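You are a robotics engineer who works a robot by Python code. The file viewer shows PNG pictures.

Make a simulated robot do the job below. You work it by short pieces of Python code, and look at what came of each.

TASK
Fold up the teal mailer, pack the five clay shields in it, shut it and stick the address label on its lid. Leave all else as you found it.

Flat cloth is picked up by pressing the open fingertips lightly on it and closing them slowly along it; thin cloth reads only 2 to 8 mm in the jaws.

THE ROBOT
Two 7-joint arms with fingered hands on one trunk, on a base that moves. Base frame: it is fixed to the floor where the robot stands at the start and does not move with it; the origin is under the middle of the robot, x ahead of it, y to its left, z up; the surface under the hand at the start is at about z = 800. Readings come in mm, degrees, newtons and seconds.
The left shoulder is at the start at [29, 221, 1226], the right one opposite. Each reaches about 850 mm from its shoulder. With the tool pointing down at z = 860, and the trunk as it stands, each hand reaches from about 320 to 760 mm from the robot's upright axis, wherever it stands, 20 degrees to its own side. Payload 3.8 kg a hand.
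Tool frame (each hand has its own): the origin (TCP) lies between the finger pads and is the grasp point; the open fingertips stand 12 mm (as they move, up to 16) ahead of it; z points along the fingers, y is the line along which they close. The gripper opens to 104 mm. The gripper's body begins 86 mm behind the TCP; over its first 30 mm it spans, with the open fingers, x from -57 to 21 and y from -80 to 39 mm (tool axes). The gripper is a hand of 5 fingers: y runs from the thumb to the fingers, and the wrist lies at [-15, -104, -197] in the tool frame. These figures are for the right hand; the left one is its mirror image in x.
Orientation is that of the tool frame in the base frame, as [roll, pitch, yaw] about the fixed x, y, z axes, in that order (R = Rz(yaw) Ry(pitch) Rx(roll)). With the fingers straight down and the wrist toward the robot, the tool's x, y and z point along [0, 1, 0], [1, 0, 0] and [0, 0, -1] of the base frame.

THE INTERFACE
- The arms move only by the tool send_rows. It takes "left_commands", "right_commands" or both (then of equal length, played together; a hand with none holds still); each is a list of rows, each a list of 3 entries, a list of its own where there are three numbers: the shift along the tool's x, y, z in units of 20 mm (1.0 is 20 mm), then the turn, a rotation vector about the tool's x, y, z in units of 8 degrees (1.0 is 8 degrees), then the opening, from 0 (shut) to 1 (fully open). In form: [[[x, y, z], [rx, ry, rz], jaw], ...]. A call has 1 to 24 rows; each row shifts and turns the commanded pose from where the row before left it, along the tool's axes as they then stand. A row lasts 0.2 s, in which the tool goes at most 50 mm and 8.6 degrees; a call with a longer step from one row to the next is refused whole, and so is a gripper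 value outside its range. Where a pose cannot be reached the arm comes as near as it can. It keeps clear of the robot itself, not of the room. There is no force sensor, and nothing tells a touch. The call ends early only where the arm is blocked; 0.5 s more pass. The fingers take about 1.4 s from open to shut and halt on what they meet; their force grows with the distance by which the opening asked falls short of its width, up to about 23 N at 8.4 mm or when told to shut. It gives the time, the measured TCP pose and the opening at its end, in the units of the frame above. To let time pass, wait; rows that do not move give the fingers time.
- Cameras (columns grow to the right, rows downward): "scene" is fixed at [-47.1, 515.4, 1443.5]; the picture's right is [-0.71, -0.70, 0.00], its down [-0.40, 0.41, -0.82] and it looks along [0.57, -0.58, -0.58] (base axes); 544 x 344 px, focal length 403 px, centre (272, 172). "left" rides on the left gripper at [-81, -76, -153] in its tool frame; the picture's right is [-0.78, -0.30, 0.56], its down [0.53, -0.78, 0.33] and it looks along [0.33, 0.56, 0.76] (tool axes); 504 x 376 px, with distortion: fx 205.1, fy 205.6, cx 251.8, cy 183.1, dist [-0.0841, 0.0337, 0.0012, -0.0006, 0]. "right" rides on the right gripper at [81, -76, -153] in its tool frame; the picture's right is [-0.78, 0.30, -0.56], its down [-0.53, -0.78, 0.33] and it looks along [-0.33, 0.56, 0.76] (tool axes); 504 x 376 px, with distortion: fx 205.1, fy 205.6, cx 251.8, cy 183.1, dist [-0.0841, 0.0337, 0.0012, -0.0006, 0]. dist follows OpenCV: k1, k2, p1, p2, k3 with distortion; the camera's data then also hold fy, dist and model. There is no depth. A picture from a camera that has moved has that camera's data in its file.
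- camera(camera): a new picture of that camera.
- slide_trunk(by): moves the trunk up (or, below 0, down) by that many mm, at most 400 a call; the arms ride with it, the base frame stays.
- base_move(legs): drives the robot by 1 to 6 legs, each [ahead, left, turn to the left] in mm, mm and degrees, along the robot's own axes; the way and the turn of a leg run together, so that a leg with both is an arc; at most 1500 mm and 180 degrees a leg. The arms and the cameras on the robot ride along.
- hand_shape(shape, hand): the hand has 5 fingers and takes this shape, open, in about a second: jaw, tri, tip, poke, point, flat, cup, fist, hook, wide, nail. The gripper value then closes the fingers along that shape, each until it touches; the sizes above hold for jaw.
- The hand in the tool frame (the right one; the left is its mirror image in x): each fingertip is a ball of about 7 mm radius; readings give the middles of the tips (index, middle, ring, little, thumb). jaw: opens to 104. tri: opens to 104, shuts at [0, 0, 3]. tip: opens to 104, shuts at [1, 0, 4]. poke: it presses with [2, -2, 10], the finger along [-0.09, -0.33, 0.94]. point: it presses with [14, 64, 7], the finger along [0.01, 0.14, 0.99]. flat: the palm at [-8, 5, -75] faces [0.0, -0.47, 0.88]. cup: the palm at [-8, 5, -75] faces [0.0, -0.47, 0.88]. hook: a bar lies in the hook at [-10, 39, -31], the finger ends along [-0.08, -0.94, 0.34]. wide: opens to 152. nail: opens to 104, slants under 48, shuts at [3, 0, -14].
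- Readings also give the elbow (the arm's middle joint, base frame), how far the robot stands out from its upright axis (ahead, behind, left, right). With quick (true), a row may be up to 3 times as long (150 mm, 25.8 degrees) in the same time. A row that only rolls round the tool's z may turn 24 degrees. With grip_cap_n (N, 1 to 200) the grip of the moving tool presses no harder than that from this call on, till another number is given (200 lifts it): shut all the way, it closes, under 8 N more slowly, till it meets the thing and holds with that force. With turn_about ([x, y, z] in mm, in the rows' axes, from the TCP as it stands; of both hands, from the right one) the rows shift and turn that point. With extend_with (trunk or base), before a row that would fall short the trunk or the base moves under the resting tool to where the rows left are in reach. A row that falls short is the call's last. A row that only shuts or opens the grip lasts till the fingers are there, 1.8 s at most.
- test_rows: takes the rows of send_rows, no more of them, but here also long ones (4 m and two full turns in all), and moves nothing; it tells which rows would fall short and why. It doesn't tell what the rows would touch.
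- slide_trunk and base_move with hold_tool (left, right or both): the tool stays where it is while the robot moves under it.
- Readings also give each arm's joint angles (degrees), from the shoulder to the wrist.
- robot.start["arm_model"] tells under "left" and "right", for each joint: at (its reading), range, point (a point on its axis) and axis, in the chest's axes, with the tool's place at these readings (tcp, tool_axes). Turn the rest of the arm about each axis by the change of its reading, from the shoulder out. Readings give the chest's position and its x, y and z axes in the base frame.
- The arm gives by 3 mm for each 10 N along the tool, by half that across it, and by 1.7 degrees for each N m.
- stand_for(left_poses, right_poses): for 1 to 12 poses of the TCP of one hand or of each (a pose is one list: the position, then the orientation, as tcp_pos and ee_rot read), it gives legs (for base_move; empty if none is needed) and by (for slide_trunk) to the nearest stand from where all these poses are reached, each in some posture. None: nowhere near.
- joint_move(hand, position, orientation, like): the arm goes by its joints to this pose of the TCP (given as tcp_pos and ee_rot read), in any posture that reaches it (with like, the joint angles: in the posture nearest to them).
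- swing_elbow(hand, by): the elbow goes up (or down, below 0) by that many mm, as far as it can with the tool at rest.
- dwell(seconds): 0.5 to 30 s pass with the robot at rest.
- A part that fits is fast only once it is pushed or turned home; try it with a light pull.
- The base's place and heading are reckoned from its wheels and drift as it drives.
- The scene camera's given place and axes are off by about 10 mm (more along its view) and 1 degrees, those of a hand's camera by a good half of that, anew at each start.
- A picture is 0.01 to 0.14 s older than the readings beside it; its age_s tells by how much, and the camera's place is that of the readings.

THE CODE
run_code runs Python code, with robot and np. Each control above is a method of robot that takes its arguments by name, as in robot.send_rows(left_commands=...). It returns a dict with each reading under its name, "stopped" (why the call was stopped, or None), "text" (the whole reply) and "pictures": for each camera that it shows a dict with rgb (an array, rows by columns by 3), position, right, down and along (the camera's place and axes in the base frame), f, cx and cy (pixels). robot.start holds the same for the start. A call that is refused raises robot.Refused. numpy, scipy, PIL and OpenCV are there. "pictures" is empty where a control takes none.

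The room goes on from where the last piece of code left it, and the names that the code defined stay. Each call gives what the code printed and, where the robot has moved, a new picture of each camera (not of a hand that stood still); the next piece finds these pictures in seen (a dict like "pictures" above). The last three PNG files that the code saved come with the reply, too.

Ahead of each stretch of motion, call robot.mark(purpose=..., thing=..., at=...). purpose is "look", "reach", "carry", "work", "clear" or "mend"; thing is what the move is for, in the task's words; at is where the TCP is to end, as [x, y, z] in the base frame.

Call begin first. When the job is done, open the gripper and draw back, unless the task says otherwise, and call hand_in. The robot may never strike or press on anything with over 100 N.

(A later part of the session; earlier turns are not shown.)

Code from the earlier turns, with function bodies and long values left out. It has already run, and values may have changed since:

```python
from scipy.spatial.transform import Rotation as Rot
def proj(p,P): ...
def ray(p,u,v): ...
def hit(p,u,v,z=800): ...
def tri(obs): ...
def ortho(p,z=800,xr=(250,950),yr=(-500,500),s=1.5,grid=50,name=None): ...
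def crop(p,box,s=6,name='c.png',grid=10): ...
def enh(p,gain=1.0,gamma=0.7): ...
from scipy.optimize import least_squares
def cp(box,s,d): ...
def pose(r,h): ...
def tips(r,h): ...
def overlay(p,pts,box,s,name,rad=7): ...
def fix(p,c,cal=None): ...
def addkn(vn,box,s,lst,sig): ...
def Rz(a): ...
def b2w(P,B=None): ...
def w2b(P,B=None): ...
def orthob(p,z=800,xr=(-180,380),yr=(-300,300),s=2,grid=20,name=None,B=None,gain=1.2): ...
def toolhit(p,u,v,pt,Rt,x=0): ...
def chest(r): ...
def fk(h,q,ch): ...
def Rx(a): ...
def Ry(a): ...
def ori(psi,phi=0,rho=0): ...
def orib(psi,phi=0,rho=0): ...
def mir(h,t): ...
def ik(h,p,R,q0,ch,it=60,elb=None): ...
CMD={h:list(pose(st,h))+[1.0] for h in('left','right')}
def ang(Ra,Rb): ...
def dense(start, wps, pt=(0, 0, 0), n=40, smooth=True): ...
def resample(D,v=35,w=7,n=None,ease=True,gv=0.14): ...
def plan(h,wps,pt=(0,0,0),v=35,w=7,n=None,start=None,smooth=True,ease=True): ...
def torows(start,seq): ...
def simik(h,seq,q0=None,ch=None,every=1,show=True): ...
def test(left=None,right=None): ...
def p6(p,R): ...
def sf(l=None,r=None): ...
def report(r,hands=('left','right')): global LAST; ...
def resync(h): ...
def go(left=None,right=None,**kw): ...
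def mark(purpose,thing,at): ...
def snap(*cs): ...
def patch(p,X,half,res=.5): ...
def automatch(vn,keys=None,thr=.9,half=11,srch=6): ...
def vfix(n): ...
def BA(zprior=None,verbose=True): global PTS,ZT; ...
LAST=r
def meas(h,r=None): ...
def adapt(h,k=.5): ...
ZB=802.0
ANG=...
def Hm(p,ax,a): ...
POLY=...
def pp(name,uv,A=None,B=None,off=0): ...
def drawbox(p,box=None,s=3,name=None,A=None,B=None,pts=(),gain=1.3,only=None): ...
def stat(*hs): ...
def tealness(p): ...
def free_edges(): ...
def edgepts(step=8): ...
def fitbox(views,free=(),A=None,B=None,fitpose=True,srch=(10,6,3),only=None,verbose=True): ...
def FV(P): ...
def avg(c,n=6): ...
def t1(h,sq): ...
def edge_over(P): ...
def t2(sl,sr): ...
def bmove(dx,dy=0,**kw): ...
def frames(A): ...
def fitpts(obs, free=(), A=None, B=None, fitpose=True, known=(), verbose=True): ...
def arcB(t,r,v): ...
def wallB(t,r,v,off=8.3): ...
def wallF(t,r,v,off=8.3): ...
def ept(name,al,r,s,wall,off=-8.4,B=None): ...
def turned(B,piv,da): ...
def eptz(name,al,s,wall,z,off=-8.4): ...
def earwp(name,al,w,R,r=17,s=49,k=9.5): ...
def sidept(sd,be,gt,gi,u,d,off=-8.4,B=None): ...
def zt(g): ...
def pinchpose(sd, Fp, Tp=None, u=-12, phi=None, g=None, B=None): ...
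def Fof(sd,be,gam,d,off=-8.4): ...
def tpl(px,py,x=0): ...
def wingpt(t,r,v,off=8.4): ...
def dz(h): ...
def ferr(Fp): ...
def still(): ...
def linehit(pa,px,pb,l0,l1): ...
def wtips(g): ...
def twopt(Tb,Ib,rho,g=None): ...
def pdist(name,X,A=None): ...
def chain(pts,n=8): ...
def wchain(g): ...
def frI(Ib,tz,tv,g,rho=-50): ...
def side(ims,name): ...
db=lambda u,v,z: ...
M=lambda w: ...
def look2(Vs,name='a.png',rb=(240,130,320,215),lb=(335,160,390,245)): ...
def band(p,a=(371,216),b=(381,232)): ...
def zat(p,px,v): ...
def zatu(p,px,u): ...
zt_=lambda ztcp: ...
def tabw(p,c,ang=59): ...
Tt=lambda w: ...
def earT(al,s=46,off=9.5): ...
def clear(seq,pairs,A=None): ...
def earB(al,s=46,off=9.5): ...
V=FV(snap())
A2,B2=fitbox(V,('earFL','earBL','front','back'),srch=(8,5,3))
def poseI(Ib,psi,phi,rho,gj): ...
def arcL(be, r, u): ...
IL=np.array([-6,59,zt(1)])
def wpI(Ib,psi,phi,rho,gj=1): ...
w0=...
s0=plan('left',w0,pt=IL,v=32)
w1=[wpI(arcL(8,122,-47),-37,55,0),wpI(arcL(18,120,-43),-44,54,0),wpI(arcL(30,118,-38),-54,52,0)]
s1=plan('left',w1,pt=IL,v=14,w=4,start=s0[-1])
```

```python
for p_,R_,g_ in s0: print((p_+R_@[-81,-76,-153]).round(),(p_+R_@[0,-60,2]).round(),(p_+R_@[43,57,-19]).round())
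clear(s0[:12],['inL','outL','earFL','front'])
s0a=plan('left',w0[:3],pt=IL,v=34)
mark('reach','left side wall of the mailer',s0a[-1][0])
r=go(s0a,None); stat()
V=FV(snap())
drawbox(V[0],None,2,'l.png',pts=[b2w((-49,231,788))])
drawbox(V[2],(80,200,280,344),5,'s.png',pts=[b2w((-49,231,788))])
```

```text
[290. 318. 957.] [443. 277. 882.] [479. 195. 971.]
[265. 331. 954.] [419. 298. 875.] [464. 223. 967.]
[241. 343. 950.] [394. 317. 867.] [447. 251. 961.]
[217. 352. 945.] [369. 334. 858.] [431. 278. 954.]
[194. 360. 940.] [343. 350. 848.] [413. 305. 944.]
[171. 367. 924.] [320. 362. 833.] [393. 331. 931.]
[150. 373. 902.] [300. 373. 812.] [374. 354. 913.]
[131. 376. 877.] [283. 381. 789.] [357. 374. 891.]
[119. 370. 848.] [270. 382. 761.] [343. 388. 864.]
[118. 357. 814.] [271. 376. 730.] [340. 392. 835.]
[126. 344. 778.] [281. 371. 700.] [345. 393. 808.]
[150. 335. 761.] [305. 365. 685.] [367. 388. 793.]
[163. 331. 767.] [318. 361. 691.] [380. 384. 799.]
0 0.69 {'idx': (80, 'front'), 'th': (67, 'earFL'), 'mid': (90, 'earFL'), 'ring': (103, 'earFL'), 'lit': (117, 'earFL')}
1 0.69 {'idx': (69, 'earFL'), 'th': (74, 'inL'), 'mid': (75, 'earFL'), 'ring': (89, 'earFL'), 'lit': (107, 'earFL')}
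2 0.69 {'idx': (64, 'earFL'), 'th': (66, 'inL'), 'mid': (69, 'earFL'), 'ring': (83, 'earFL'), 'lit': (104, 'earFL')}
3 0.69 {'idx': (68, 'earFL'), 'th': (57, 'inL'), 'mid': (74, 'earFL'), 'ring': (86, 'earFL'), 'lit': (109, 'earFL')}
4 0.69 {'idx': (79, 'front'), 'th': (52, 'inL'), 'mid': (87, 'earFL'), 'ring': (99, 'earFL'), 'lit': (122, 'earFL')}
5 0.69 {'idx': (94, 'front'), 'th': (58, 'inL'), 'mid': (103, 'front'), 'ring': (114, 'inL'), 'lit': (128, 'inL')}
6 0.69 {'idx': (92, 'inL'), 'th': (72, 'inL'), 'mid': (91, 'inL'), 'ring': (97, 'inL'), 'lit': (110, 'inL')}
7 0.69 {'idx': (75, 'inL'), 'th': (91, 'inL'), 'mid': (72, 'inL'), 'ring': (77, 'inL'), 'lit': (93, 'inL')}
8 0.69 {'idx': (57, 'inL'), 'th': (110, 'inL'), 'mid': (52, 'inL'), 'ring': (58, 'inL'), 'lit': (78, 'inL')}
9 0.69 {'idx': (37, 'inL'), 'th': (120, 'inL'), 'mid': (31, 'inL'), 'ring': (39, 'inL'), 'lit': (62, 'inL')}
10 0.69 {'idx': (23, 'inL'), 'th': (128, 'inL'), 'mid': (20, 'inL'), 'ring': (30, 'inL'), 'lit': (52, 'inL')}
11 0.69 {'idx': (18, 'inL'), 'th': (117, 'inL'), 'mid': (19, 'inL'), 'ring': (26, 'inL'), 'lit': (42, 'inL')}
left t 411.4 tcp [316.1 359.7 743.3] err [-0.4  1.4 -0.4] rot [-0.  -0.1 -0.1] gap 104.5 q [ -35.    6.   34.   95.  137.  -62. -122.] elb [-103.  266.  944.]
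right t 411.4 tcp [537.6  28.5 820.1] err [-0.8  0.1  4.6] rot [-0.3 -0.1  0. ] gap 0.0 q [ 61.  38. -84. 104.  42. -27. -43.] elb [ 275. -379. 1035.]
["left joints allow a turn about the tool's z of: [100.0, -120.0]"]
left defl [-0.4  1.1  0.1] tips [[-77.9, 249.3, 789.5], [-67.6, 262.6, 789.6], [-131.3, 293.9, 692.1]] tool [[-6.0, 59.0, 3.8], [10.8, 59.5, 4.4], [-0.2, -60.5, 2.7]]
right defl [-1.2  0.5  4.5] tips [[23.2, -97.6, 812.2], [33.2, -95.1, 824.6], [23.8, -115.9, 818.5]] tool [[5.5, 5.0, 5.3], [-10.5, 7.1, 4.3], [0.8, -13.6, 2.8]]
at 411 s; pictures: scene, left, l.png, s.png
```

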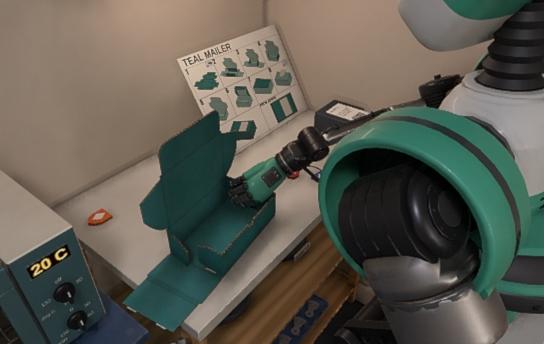

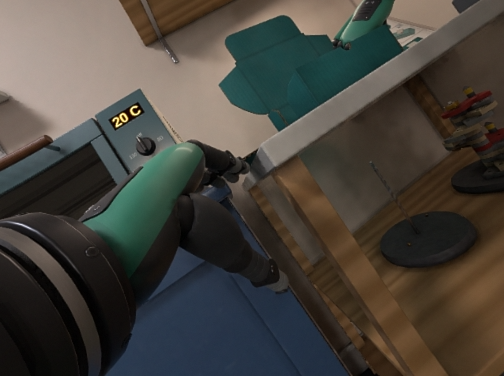

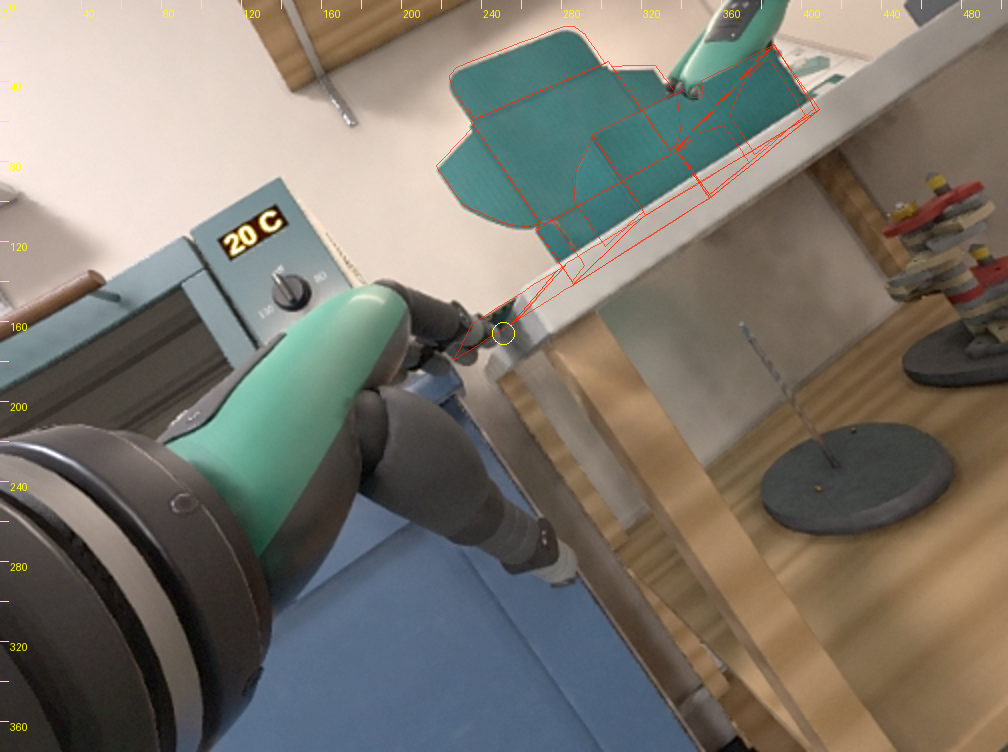

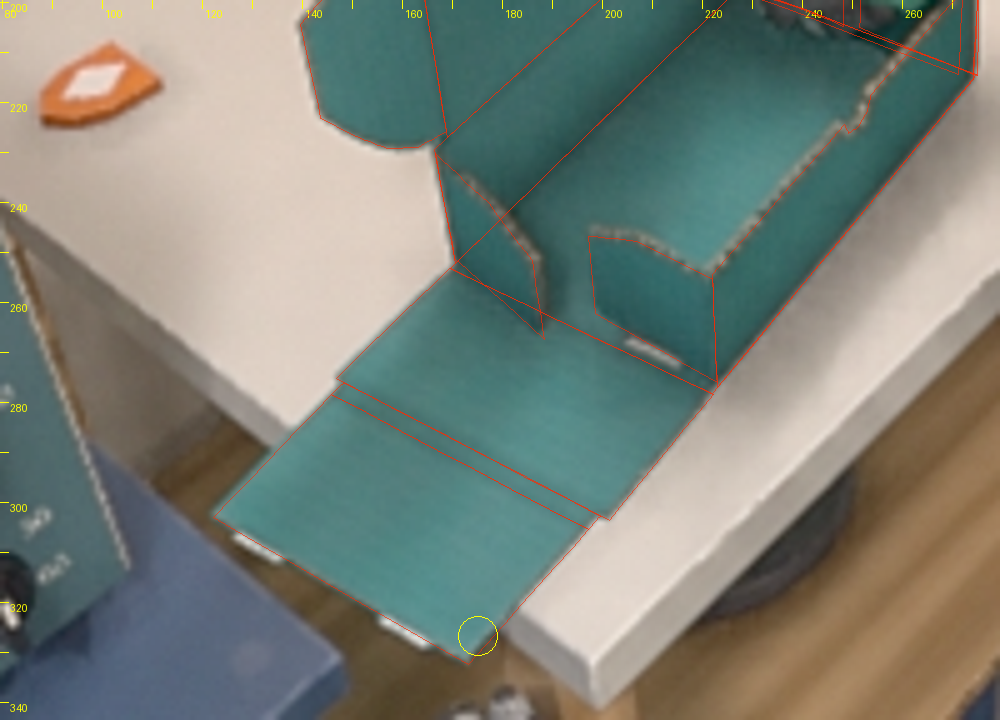

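```python
s1=plan('left',[wpI((-62,240,783),-35,55,0),wpI((-49,232,788),-35,55,0)]+w1,pt=IL,v=13,w=4)
print(len(s1))
mark('work','left side wall of the mailer',s1[-1][0])
r=go(s1,None); stat()
V=FV(snap())
A=dict(ANG); A['outL']=32; A['earBL']=82
A2,B2=fitbox(V,('earFL','earBL','front','back','outL','topL'),A,srch=(10,6,3))
drawbox(V[0],None,2,'l.png',A2,B2)
drawbox(V[2],(80,170,280,344),5,'s.png',A2,B2)
```

```text
10
left t 413.9 tcp [369.6 347.5 809.6] err [ 0.  -0.4  0.2] rot [-0.1 -0.2 -0. ] gap 104.5 q [ -33.   25.   30.   99.  135.  -63. -107.] elb [-68. 358. 956.]
right t 413.9 tcp [538.   27.3 819.9] err [-0.4 -1.1  4.4] rot [ 0.1  0.  -0.2] gap 0.0 q [ 62.  39. -84. 104.  42. -27. -43.] elb [ 275. -384. 1037.]
["left joints allow a turn about the tool's z of: [110.0, -100.0]"]
left defl [-1.1 -0.3 -0.4] tips [[-38.0, 214.4, 853.9], [-25.7, 224.0, 853.5], [-76.9, 277.8, 760.1]] tool [[-6.0, 59.0, 3.8], [9.6, 58.4, 3.7], [-0.2, -60.5, 2.7]]
right defl [-0.8 -1.6  4.2] tips [[21.8, -98.2, 812.5], [33.9, -97.8, 825.0], [23.9, -117.2, 818.2]] tool [[6.1, 5.5, 3.8], [-11.3, 5.7, 4.4], [0.8, -13.6, 2.8]]
n [145, 91, 202] med 1.24 c [498.5 116.7] a 11.15 {'earFL': np.float64(93.1), 'earBL': np.float64(79.9), 'front': np.float64(88.7), 'back': np.float64(89.1), 'outL': np.float64(17.9), 'topL': np.float64(20.9)}
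at 414 s; pictures: scene, left, l.png, s.png
```

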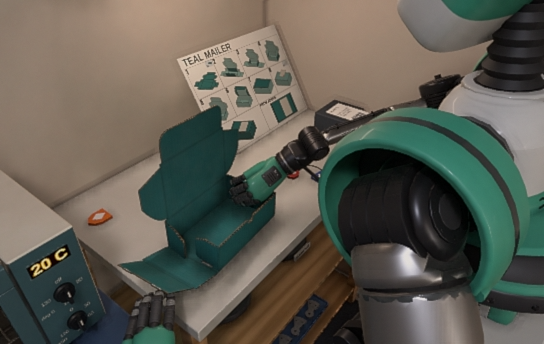

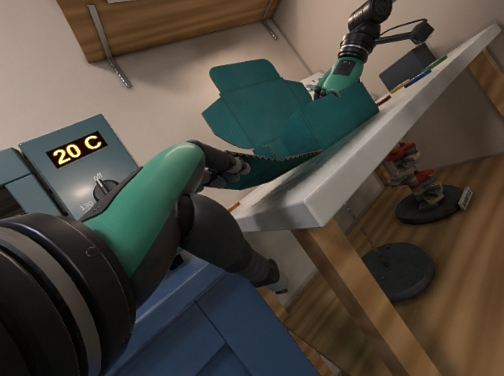

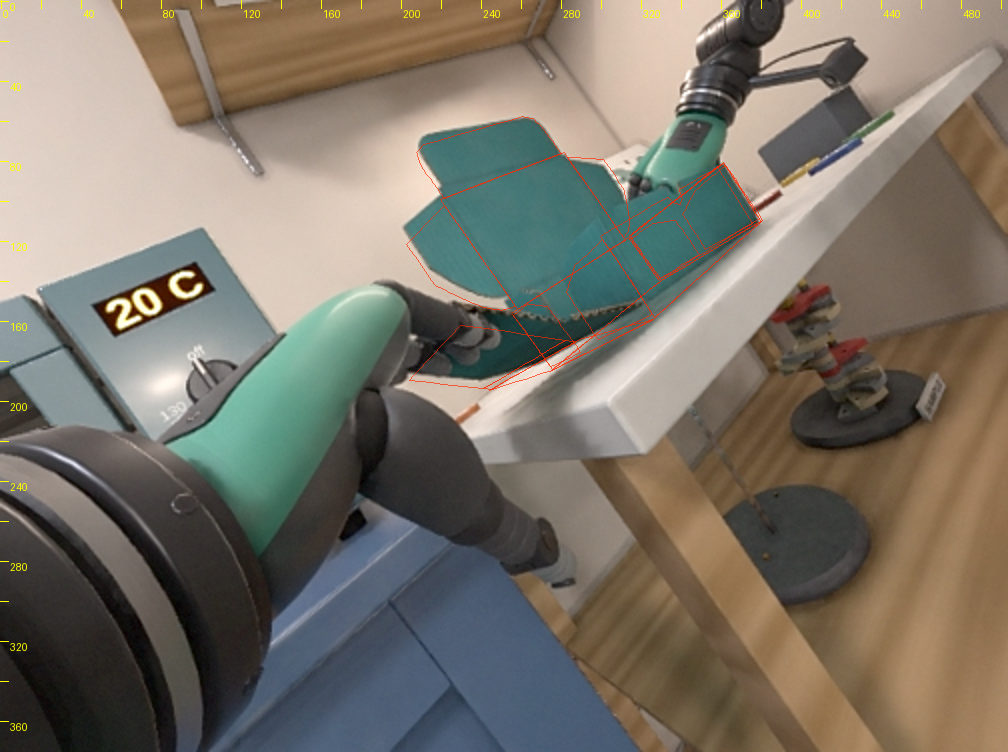

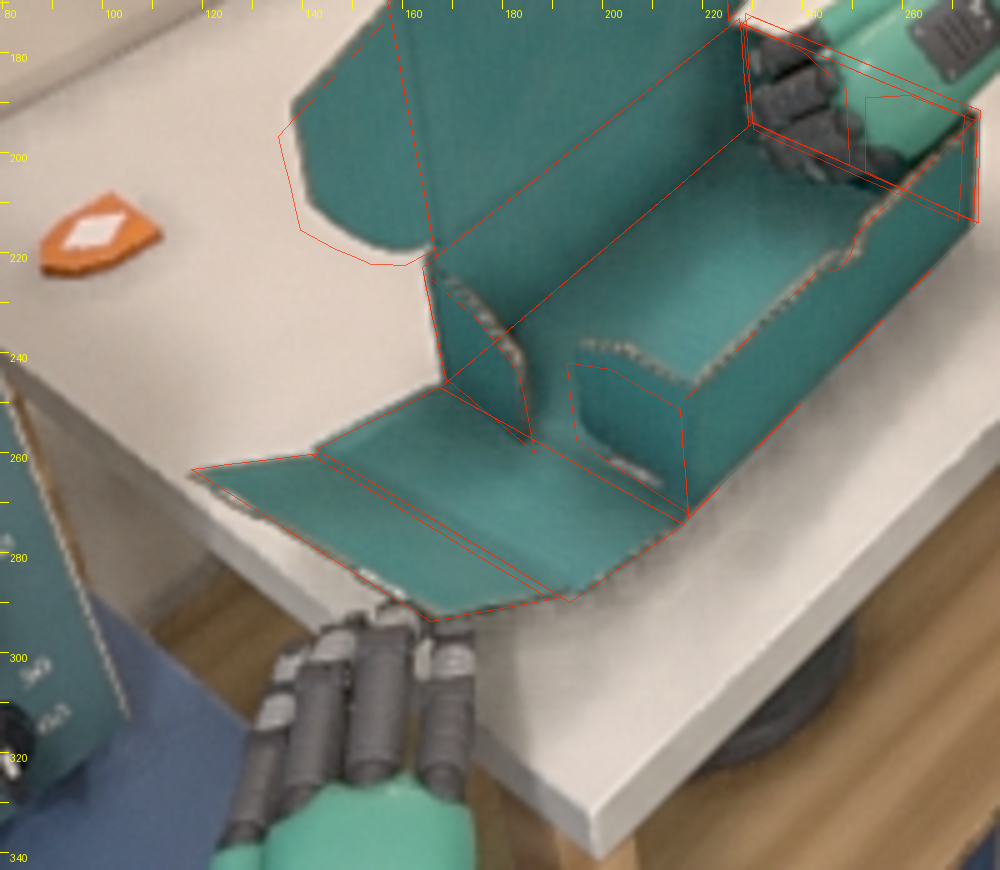

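```python
A=dict(A2); A['rol']=-2; A['dz']=4
for rol in (-2,2):
    A['rol']=rol; print(rol,pp('base',(0,108),A,B2).round())
A['rol']=-2 if pp('base',(0,108),dict(A,rol=-2),B2)[2]>pp('base',(0,108),dict(A,rol=2),B2)[2] else 2
A3,B3=fitbox(V,('earFL','earBL','front','back','outL','topL','inL','rol','pit','dz'),A,B2,srch=(8,6,4,3))
side([drawbox(V[0],(190,50,390,220),5,None,A3,B3,pts=tips(LAST,'left'),gain=1.8),drawbox(V[2],(100,150,290,320),5,None,A3,B3,pts=tips(LAST,'left'))],'l.png')
drawbox(V[1],None,2,'r.png',A3,B3)
print(w2b(tips(LAST,'left'),B3).round(1))
```

```text
-2 [478. 223. 810.]
2 [478. 223. 802.]
n [188, 121, 202] med 0.48 c [494.5 120.9] a 13.23 {'earFL': np.float64(463.2), 'earBL': np.float64(75.4), 'front': np.float64(88.8), 'back': np.float64(88.4), 'outL': np.float64(13.9), 'topL': np.float64(6.6), 'inL': np.float64(16.9), 'rol': np.float64(-3.6), 'pit': np.float64(-0.4), 'dz': np.float64(4.8)}
[[-50.4 214.6 853.9]
 [-38.4 224.5 853.5]
 [-26.  237.8 856.9]
 [-23.  259.8 866.5]
 [-91.3 276.7 760.1]]
at 414 s; pictures: l.png, r.png
```

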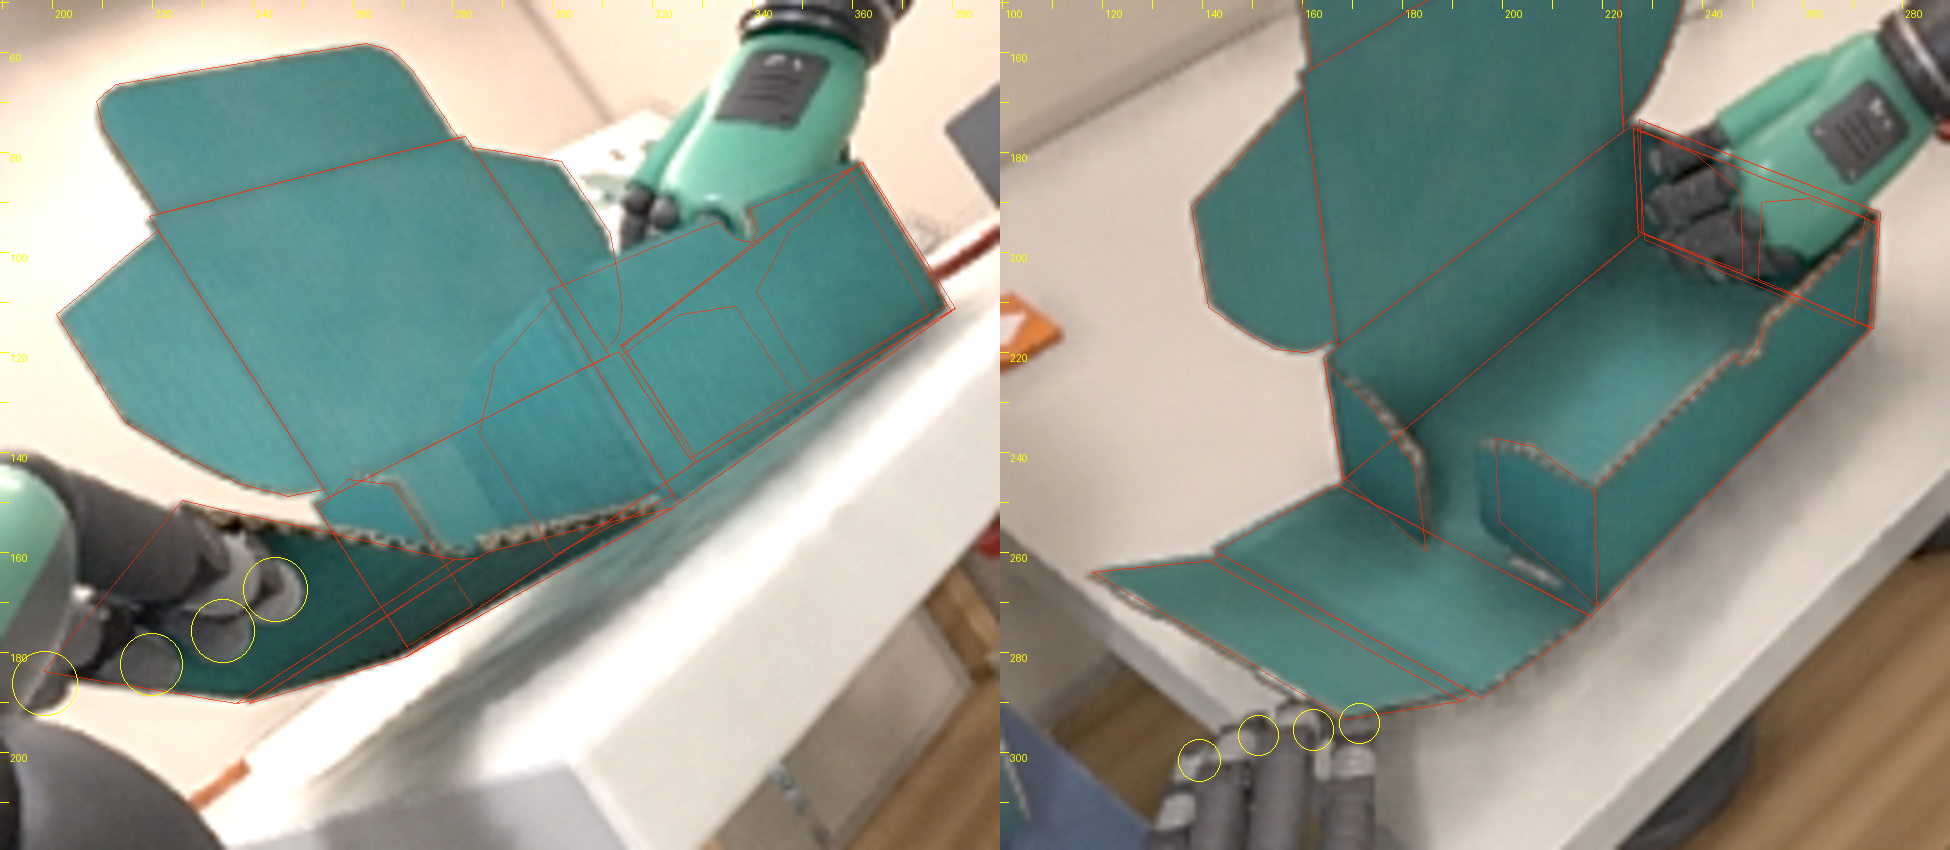

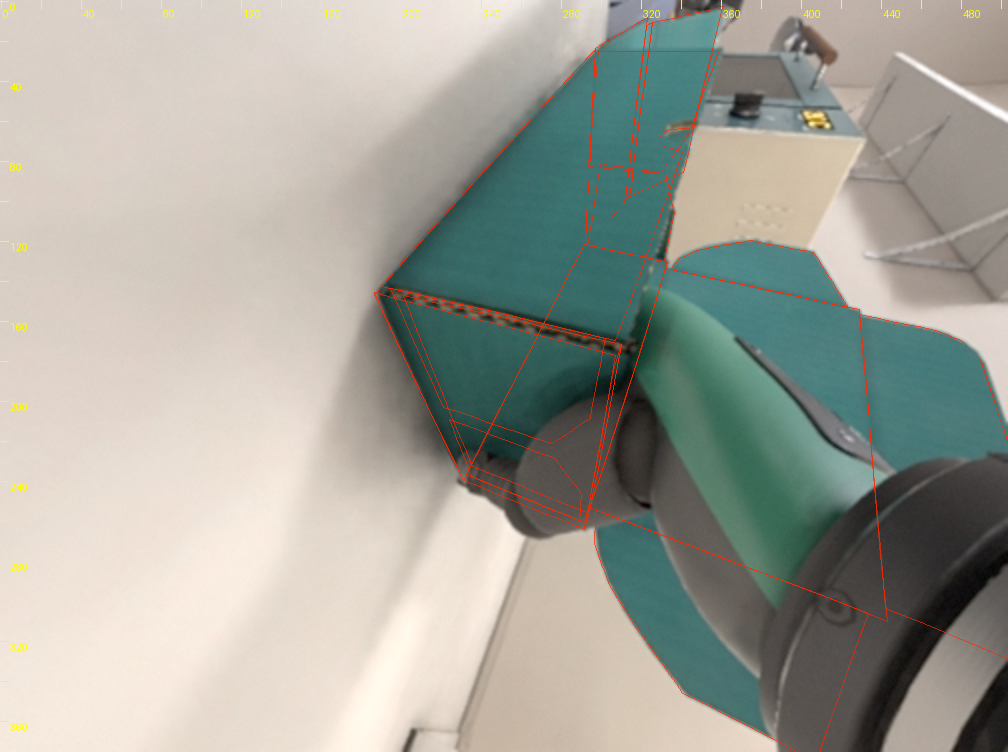

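```python
BOX=B3
def rotabout(P,piv,axis,deg,shift=(0,0,0)):
    Q=Rot.from_rotvec(np.radians(deg)*np.array(axis,float)).as_matrix(); return (piv+Q@(P[0]-piv)+np.array(shift,float),Q@P[1],P[2])
U=db(1,0,0)
PR0=list(CMD['right'])
PR1=rotabout(PR0,b2w((0,-109,801)),U,-3.5,(0,0,-1.2))
sR=plan('right',[PR1],n=4)
sL=plan('left',[wpI((-48,203,848),-54,53,0),wpI((-46,190,842),-54,54,0)],pt=IL,n=5)
mark('work','left side wall of the mailer',sL[-1][0])
r=go(sL,sR); stat()
V=FV(snap())
A=dict(A3,earFL=93,rol=-2,dz=2.5,outL=22,topL=12,inL=15)
A4,B4=fitbox(V,('earBL','front','back','outL','topL','inL','rol','pit','dz'),A,B3,srch=(10,6,4,3))
side([drawbox(V[0],(190,50,390,220),5,None,A4,B4,pts=tips(LAST,'left'),gain=1.8),drawbox(V[2],(100,150,290,320),5,None,A4,B4,pts=tips(LAST,'left'))],'l.png')
```

```text
left t 415.4 tcp [380.3 324.6 795.9] err [-1.4  0.3 -0.4] rot [-0.1 -0.   0.4] gap 103.5 q [ -28.   23.   26.   97.  134.  -64. -109.] elb [-58. 349. 942.]
right t 415.4 tcp [538.6  28.3 819.7] err [ 0.4 -1.   6. ] rot [ 0.3  0.1 -0.1] gap 0.0 q [ 62.  38. -84. 104.  40. -31. -43.] elb [ 279. -376. 1034.]
["left joints allow a turn about the tool's z of: [110.0, -110.0]", "right joints allow a turn about the tool's z of: [70.0, -210.0]"]
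left defl [-1.2 -0.  -0.1] tips [[-48.1, 192.1, 841.0], [-32.9, 200.1, 841.2], [-84.5, 251.1, 745.3]] tool [[-6.1, 57.5, 2.6], [10.9, 59.2, 4.5], [-0.2, -60.5, 2.7]]
right defl [-0.  -1.   5.8] tips [[20.5, -95.5, 812.0], [32.6, -94.0, 824.5], [23.2, -114.0, 818.8]] tool [[6.1, 5.5, 3.8], [-11.3, 5.7, 4.4], [0.8, -13.6, 2.8]]
n [217, 128, 211] med 0.48 c [495.3 121.3] a 13.33 {'earBL': np.float64(77.0), 'front': np.float64(88.6), 'back': np.float64(86.0), 'outL': np.float64(27.0), 'topL': np.float64(6.6), 'inL': np.float64(13.9), 'rol': np.float64(-0.1), 'pit': np.float64(-0.3), 'dz': np.float64(-2.7)}
at 415 s; pictures: scene, right, left, l.png
```

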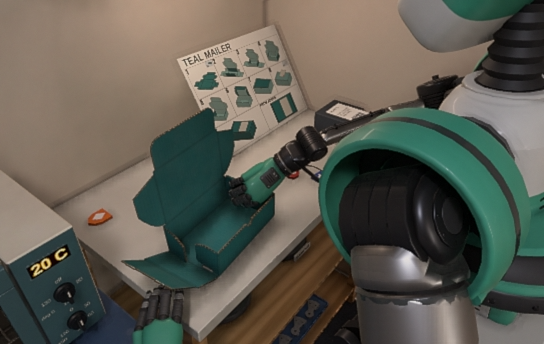

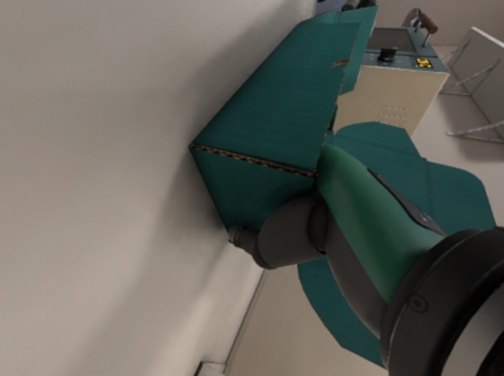

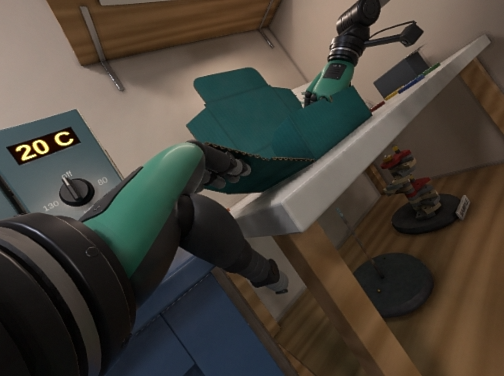

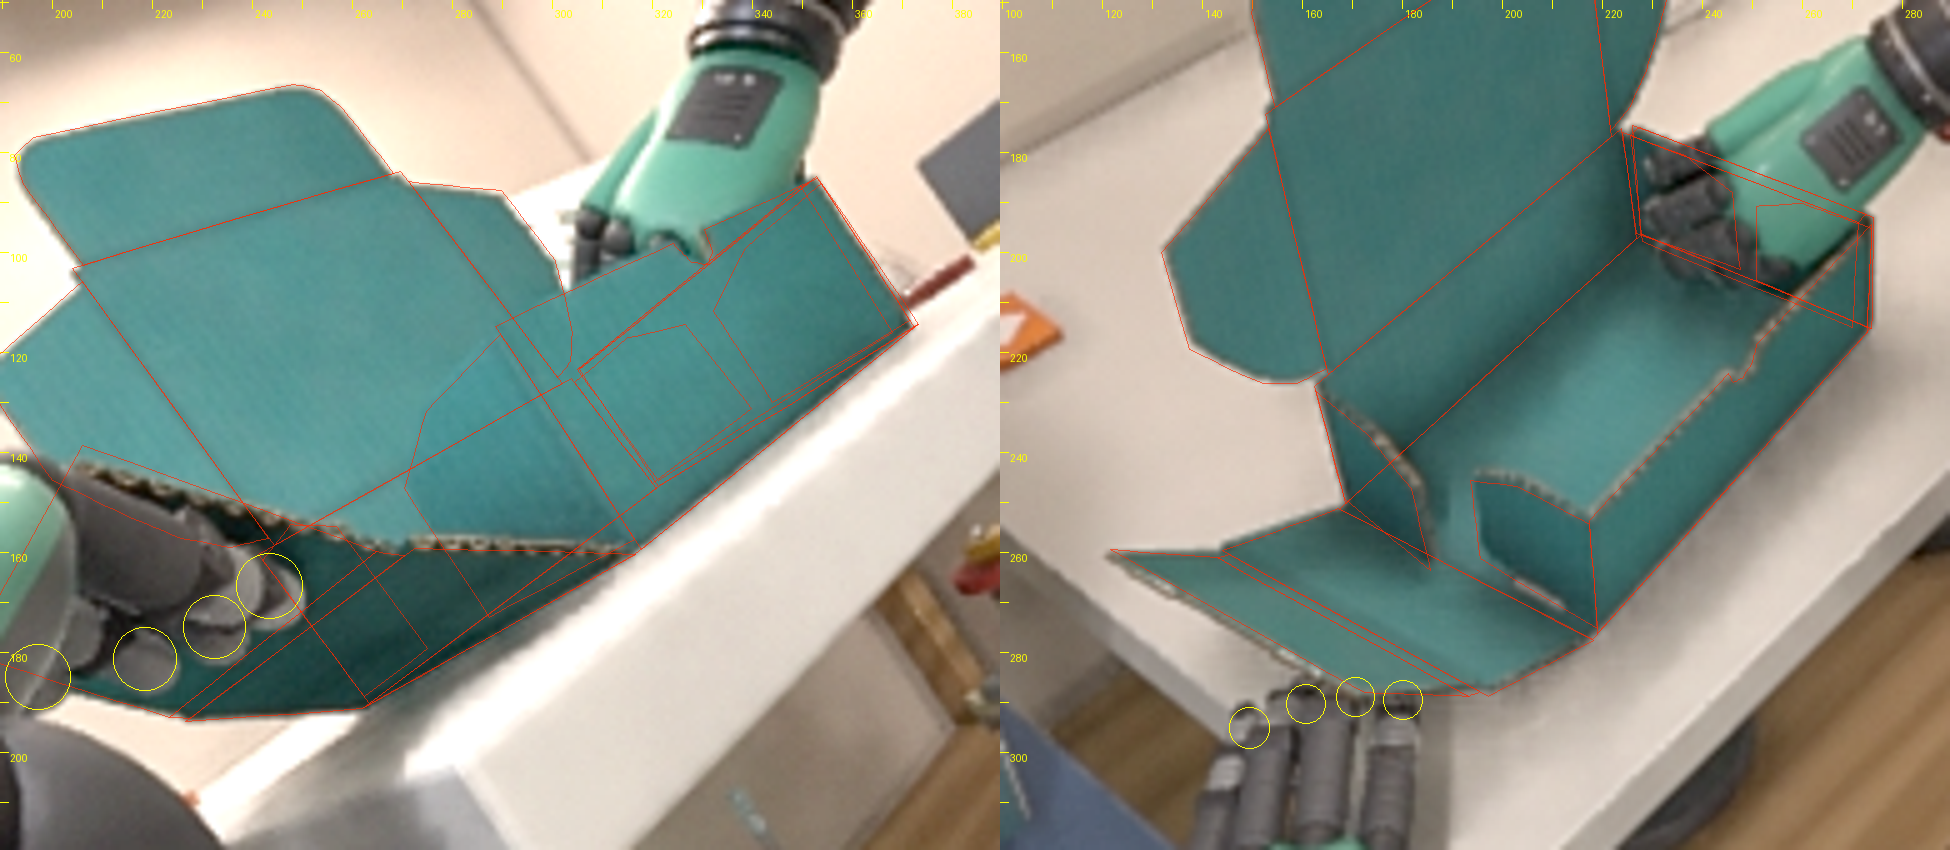

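```python
BOX=B4
def FL(be,gam,d,u): 
    v_,z_=Fof('L',be,gam,d); return (u,v_,z_)
w=[wpI(FL(42,20,22,-43),-62,51,0,.95),wpI(FL(58,20,30,-36),-76,46,0,.85),wpI(FL(75,20,40,-27),-86,41,0,.75),wpI(FL(91,22,47,-18),-90,37,0,.68),wpI(FL(91,45,49,-12),-90,31,4,.62)]
sL=plan('left',w,pt=(-6,48,5),v=16,w=5)
# build from full poses so that the index tip follows the points whatever the opening
W=[poseI(w2b(a),*o) for (a,_,_),o in zip(w,[(-62,51,0,.95),(-76,46,0,.85),(-86,41,0,.75),(-90,37,0,.68),(-90,31,4,.62)])]
sL=plan('left',W,v=16,w=5)
for p_,R_,g_ in sL:
    gj=g_/.687; print(w2b(p_+R_@[-6,7+52*gj,zt(gj)]).round(),w2b(p_+R_@[0,-8-52*gj,zt(gj)]).round(),(p_+R_@[0,-8-52*gj,zt(gj)]).round(),(p_+R_@[57,20,-86]).round(),(p_+R_@[57,-80,-116]).round(),(p_+R_@[15,-104,-197]).round())
simik('left',sL,every=3); t2(sL,None)
```

```text
[-46. 188. 849.] [-80. 250. 754.] [360. 346. 754.] [380. 404. 871.] [318. 461. 809.] [232. 483. 838.]
[-44. 184. 862.] [-75. 248. 771.] [365. 345. 771.] [391. 401. 888.] [332. 463. 828.] [247. 491. 859.]
[-42. 178. 873.] [-68. 245. 787.] [373. 344. 787.] [404. 396. 904.] [349. 464. 846.] [267. 497. 879.]
[-40. 172. 881.] [-60. 242. 800.] [381. 342. 800.] [417. 390. 916.] [367. 463. 861.] [289. 502. 896.]
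[-38. 165. 889.] [-52. 236. 812.] [390. 339. 812.] [431. 382. 928.] [386. 460. 875.] [312. 505. 913.]
[-35. 157. 897.] [-44. 229. 826.] [400. 334. 826.] [445. 371. 941.] [406. 454. 891.] [336. 503. 931.]
[-31. 147. 906.] [-36. 219. 838.] [410. 326. 838.] [458. 359. 953.] [423. 445. 906.] [356. 497. 948.]
[-28. 136. 913.] [-29. 207. 850.] [420. 316. 850.] [470. 344. 964.] [440. 434. 920.] [377. 488. 964.]
[-25. 124. 918.] [-22. 194. 859.] [429. 305. 859.] [481. 329. 972.] [454. 421. 931.] [394. 477. 977.]
[-21. 110. 922.] [-17. 179. 866.] [437. 292. 866.] [490. 313. 979.] [465. 407. 940.] [407. 463. 988.]
[-18.  96. 923.] [-12. 164. 871.] [446. 278. 871.] [500. 296. 983.] [477. 392. 947.] [420. 448. 997.]
[-14.  81. 919.] [ -6. 150. 874.] [455. 266. 874.] [505. 277. 988.] [484. 375. 959.] [ 425.  427. 1011.]
[-12.  75. 916.] [ -3. 143. 876.] [459. 260. 876.] [508. 267. 990.] [486. 366. 964.] [ 427.  416. 1018.]
0 [384. 324. 804.] q [ -28.   25.   26.   97.  134.  -64. -107.] e0.0 elb [-53. 358. 946.] wr [231. 484. 838.]
3 [399. 315. 844.] q [-24.  38.  24.  98. 133. -68. -98.] e0.0 elb [-19. 409. 967.] wr [289. 503. 896.]
6 [422. 296. 877.] q [-14.  49.  16.  97. 132. -73. -91.] e0.0 elb [ 34. 445. 988.] wr [356. 497. 948.]
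9 [445. 262. 899.] q [ -2.  54.   5.  98. 129. -73. -85.] e0.0 elb [  77.  458. 1001.] wr [406. 464. 988.]
12 [465. 229. 902.] q [  6.  56.  -3. 103. 120. -67. -79.] e0.0 elb [ 101.  463. 1010.] wr [ 427.  417. 1018.]
13 ['every row is in reach']
at 415 s; pictures: scene
```

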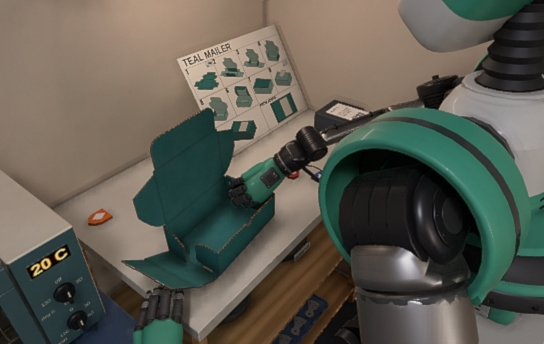

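```python
W=[poseI(FL(42,20,22,-43),-58,51,0,.95),poseI(FL(58,20,30,-37),-64,45,0,.85),poseI(FL(75,20,40,-29),-68,40,2,.75),poseI(FL(91,22,47,-20),-72,36,6,.68),poseI(FL(91,45,49,-12),-77,31,13,.62)]
sL=plan('left',W,v=16,w=5)
for p_,R_,g_ in sL:
    gj=g_/.687; print(w2b(p_+R_@[-6,7+52*gj,zt(gj)]).round(),(p_+R_@[0,-8-52*gj,zt(gj)]).round(),(p_+R_@[57,20,-86]).round(),(p_+R_@[57,-80,-116]).round(),(p_+R_@[15,-104,-197]).round())
t2(sL,None)
mark('work','left side wall of the mailer',sL[-1][0])
r=go(sL,None); stat()
V=FV(snap())
A=dict(A4,earFL=93,earBL=88,rol=0,dz=0,outL=90,topL=20,inL=25)
A5,B5=fitbox(V,('front','back','outL','topL','inL'),A,B4,srch=(10,6,4,3),only=[n for n in POLY if not n.startswith('ear')])
side([drawbox(V[0],(170,110,390,310),5,None,A5,B5,pts=tips(LAST,'left'),gain=1.8),drawbox(V[2],(100,150,290,320),5,None,A5,B5,pts=tips(LAST,'left'))],'l.png')
```

```text
[-46. 188. 849.] [359. 345. 754.] [378. 404. 871.] [316. 460. 809.] [229. 481. 838.]
[-44. 184. 861.] [363. 343. 771.] [386. 400. 888.] [324. 459. 828.] [238. 483. 859.]
[-42. 178. 873.] [367. 341. 787.] [394. 394. 904.] [333. 457. 847.] [249. 483. 881.]
[-40. 171. 883.] [373. 336. 804.] [404. 387. 920.] [344. 454. 866.] [262. 482. 903.]
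[-37. 162. 893.] [380. 331. 819.] [415. 377. 935.] [357. 448. 885.] [277. 479. 925.]
[-35. 153. 902.] [387. 323. 833.] [424. 367. 949.] [367. 440. 902.] [288. 472. 944.]
[-32. 142. 910.] [395. 314. 846.] [432. 354. 961.] [377. 431. 917.] [299. 463. 961.]
[-29. 130. 915.] [403. 304. 856.] [442. 340. 972.] [388. 420. 931.] [312. 452. 976.]
[-26. 116. 920.] [412. 293. 865.] [450. 325. 981.] [398. 407. 942.] [323. 440. 988.]
[-22. 103. 923.] [422. 281. 871.] [459. 309. 988.] [409. 394. 952.] [334. 427. 999.]
[-18.  89. 921.] [433. 270. 874.] [468. 292. 993.] [422. 380. 961.] [ 347.  413. 1007.]
[-14.  79. 918.] [444. 262. 877.] [475. 276. 997.] [434. 368. 969.] [ 358.  400. 1015.]
[-12.  75. 916.] [450. 259. 877.] [479. 269. 998.] [439. 363. 973.] [ 363.  395. 1019.]
13 ['every row is in reach']
left t 418.5 tcp [456.5 228.8 904.7] err [-1.4 -0.1  1.4] rot [-0.3 -0.1  0.1] gap 64.9 q [-17.  59.  11. 118. 117. -45. -80.] elb [  42.  474. 1029.]
right t 418.5 tcp [539.3  28.6 818.7] err [ 1.1 -0.7  5. ] rot [ 0.2  0.2 -0.3] gap 0.0 q [ 62.  37. -84. 104.  40. -31. -43.] elb [ 279. -376. 1034.]
["left joints allow a turn about the tool's z of: [150.0, -30.0]"]
left defl [-1.6 -0.1  1.4] tips [[-14.1, 73.9, 922.8], [1.8, 80.2, 923.3], [-14.9, 146.5, 881.8]] tool [[-5.9, 43.1, 2.9], [10.7, 39.3, 4.4], [0.3, -40.0, 3.3]]
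right defl [ 0.3 -0.9  5.2] tips [[21.5, -96.8, 811.2], [31.1, -93.4, 823.3], [23.9, -113.3, 818.5]] tool [[5.3, 4.4, 4.7], [-10.4, 6.4, 3.5], [-0.4, -12.8, 3.0]]
n [139, 122, 148] med 0.45 c [493.6 121.8] a 13.30 {'front': np.float64(88.0), 'back': np.float64(85.9), 'outL': np.float64(93.8), 'topL': np.float64(42.0), 'inL': np.float64(0.9)}
at 418 s; pictures: scene, left
```

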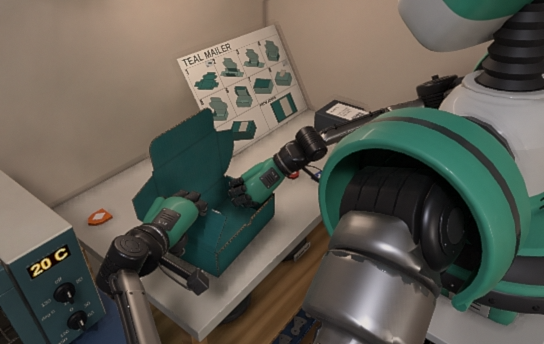

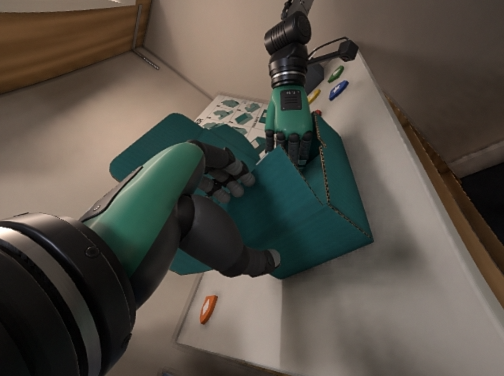

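View /tmp/l.png

```text
The path /tmp/l.png does not exist. Please provide a valid path.
```

```python
side([drawbox(V[0],(170,110,390,310),5,None,A5,B5,pts=tips(LAST,'left'),gain=1.8),drawbox(V[2],(130,150,290,300),5,None,A5,B5,pts=tips(LAST,'left'))],'l2.png')
crop(enh(V[0],2),(240,110,390,290),6,'l3.png')
```

```text
at 418 s; pictures: l2.png, l3.png
```

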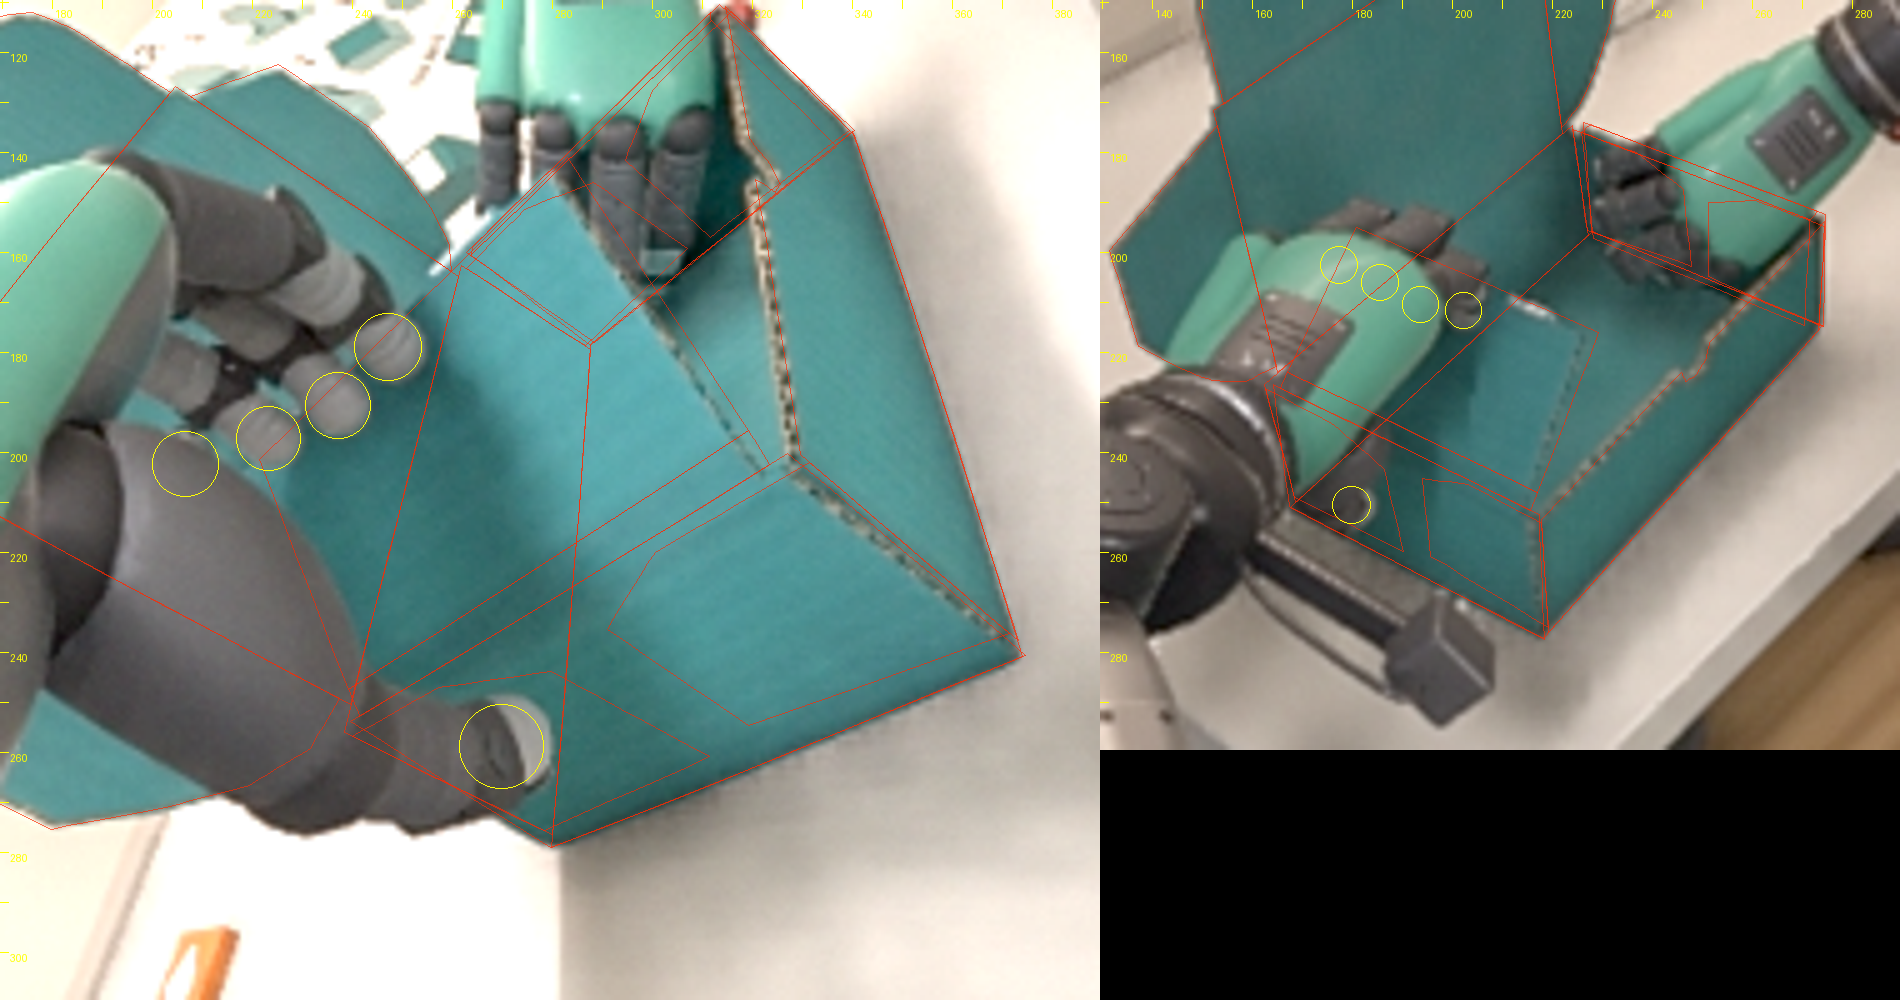

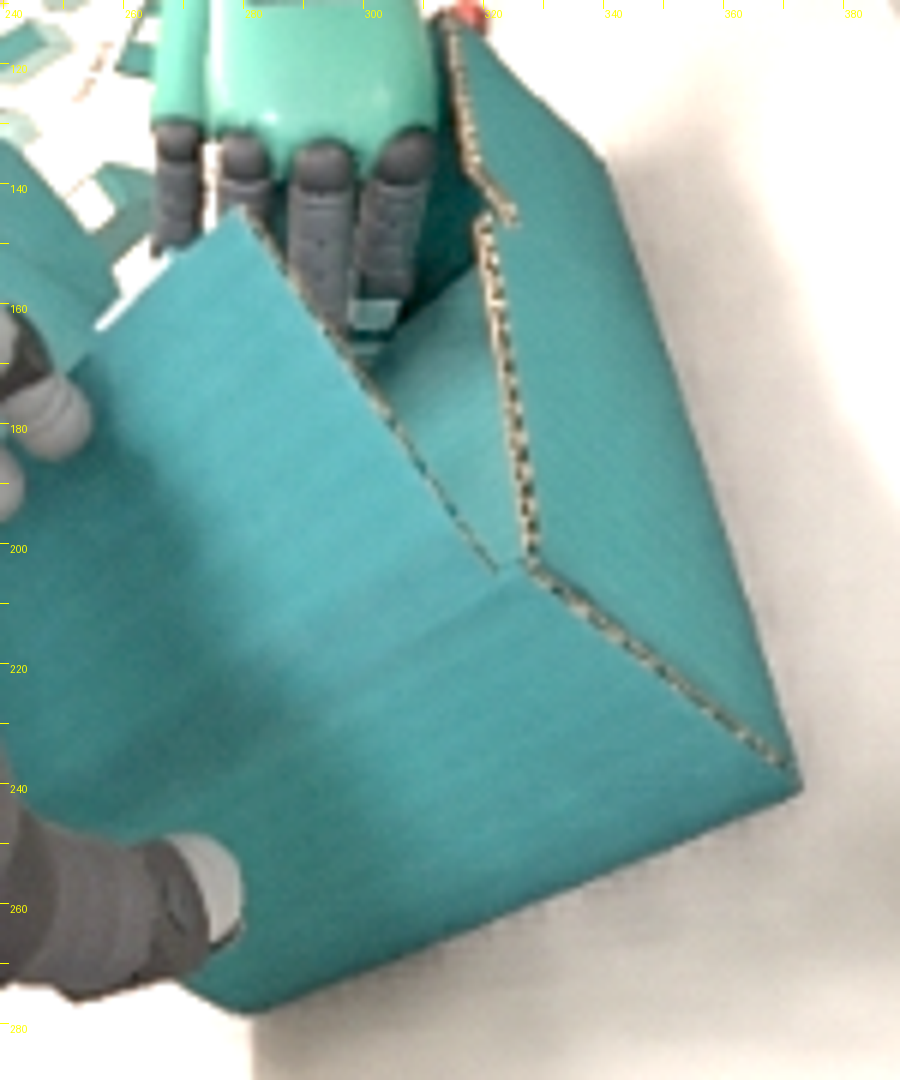

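```python
BOX=B5
def FT(u,F,T,psi,rho):
    def f(x):
        p_,R_,_=poseI((u,F[0],F[1]),psi,x[0],rho,x[1]); t=w2b(p_+R_@[0,-8-52*x[1],zt(x[1])]); return t[1:]-T
    x=least_squares(f,[10,.5]).x; print(np.round(x,2)); return poseI((u,F[0],F[1]),psi,x[0],rho,x[1])
W=[FT(-5,(57,900),(127,868),-82,21),FT(2,(50,877),(115,857),-87,29),FT(9,(53,854),(114,847),-90,37),FT(15,(65,834),(113,836),-90,43),FT(19,(79,823),(113,829),-90,47)]
sL=plan('left',W,v=11,w=4)
print(len(sL)); simik('left',sL,every=3); t2(sL,None)
for p_,R_,g_ in sL[::2]: print(w2b(p_+R_@[57,20,-86]).round(),w2b(p_+R_@[50,25,-12]).round(),(p_+R_@[15,-104,-197]).round())
```

```text
[28.26  0.6 ]
[22.21  0.52]
[12.29  0.46]
[3.41 0.32]
[-3.98  0.18]
14
0 [461. 225. 901.] q [-15.  60.   9. 117. 116. -44. -81.] e0.0 elb [  48.  476. 1030.] wr [ 366.  391. 1018.]
3 [477. 210. 884.] q [ -7.  60.  -1. 117. 109. -42. -86.] e0.0 elb [  68.  474. 1026.] wr [ 379.  366. 1011.]
6 [486. 206. 866.] q [ -4.  63.  -8. 119.  96. -36. -84.] e0.0 elb [  76.  479. 1034.] wr [ 374.  341. 1006.]
9 [488. 209. 849.] q [ -4.  65. -13. 124.  69. -29. -66.] e0.0 elb [  77.  482. 1040.] wr [355. 311. 998.]
12 [489. 217. 834.] q [ -7.  55. -12. 127.  39. -36. -52.] e0.0 elb [ 58. 456. 999.] wr [336. 280. 984.]
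13 [489. 219. 832.] q [ -8.  53. -12. 128.  35. -38. -51.] e0.0 elb [ 55. 450. 991.] wr [333. 275. 982.]
14 ['every row is in reach']
[ 20. 141. 997.] [ 37. 102. 936.] [ 366.  390. 1018.]
[ 19. 120. 991.] [ 40.  84. 930.] [ 376.  375. 1012.]
[ 17. 102. 981.] [ 43.  70. 919.] [ 380.  357. 1008.]
[ 11.  91. 971.] [ 44.  65. 909.] [ 374.  341. 1006.]
[  5.  81. 960.] [ 43.  63. 899.] [ 363.  321. 1002.]
[ -1.  75. 947.] [ 43.  64. 888.] [349. 300. 993.]
[ -4.  70. 934.] [ 44.  68. 878.] [336. 279. 984.]
at 418 s; pictures: scene
```

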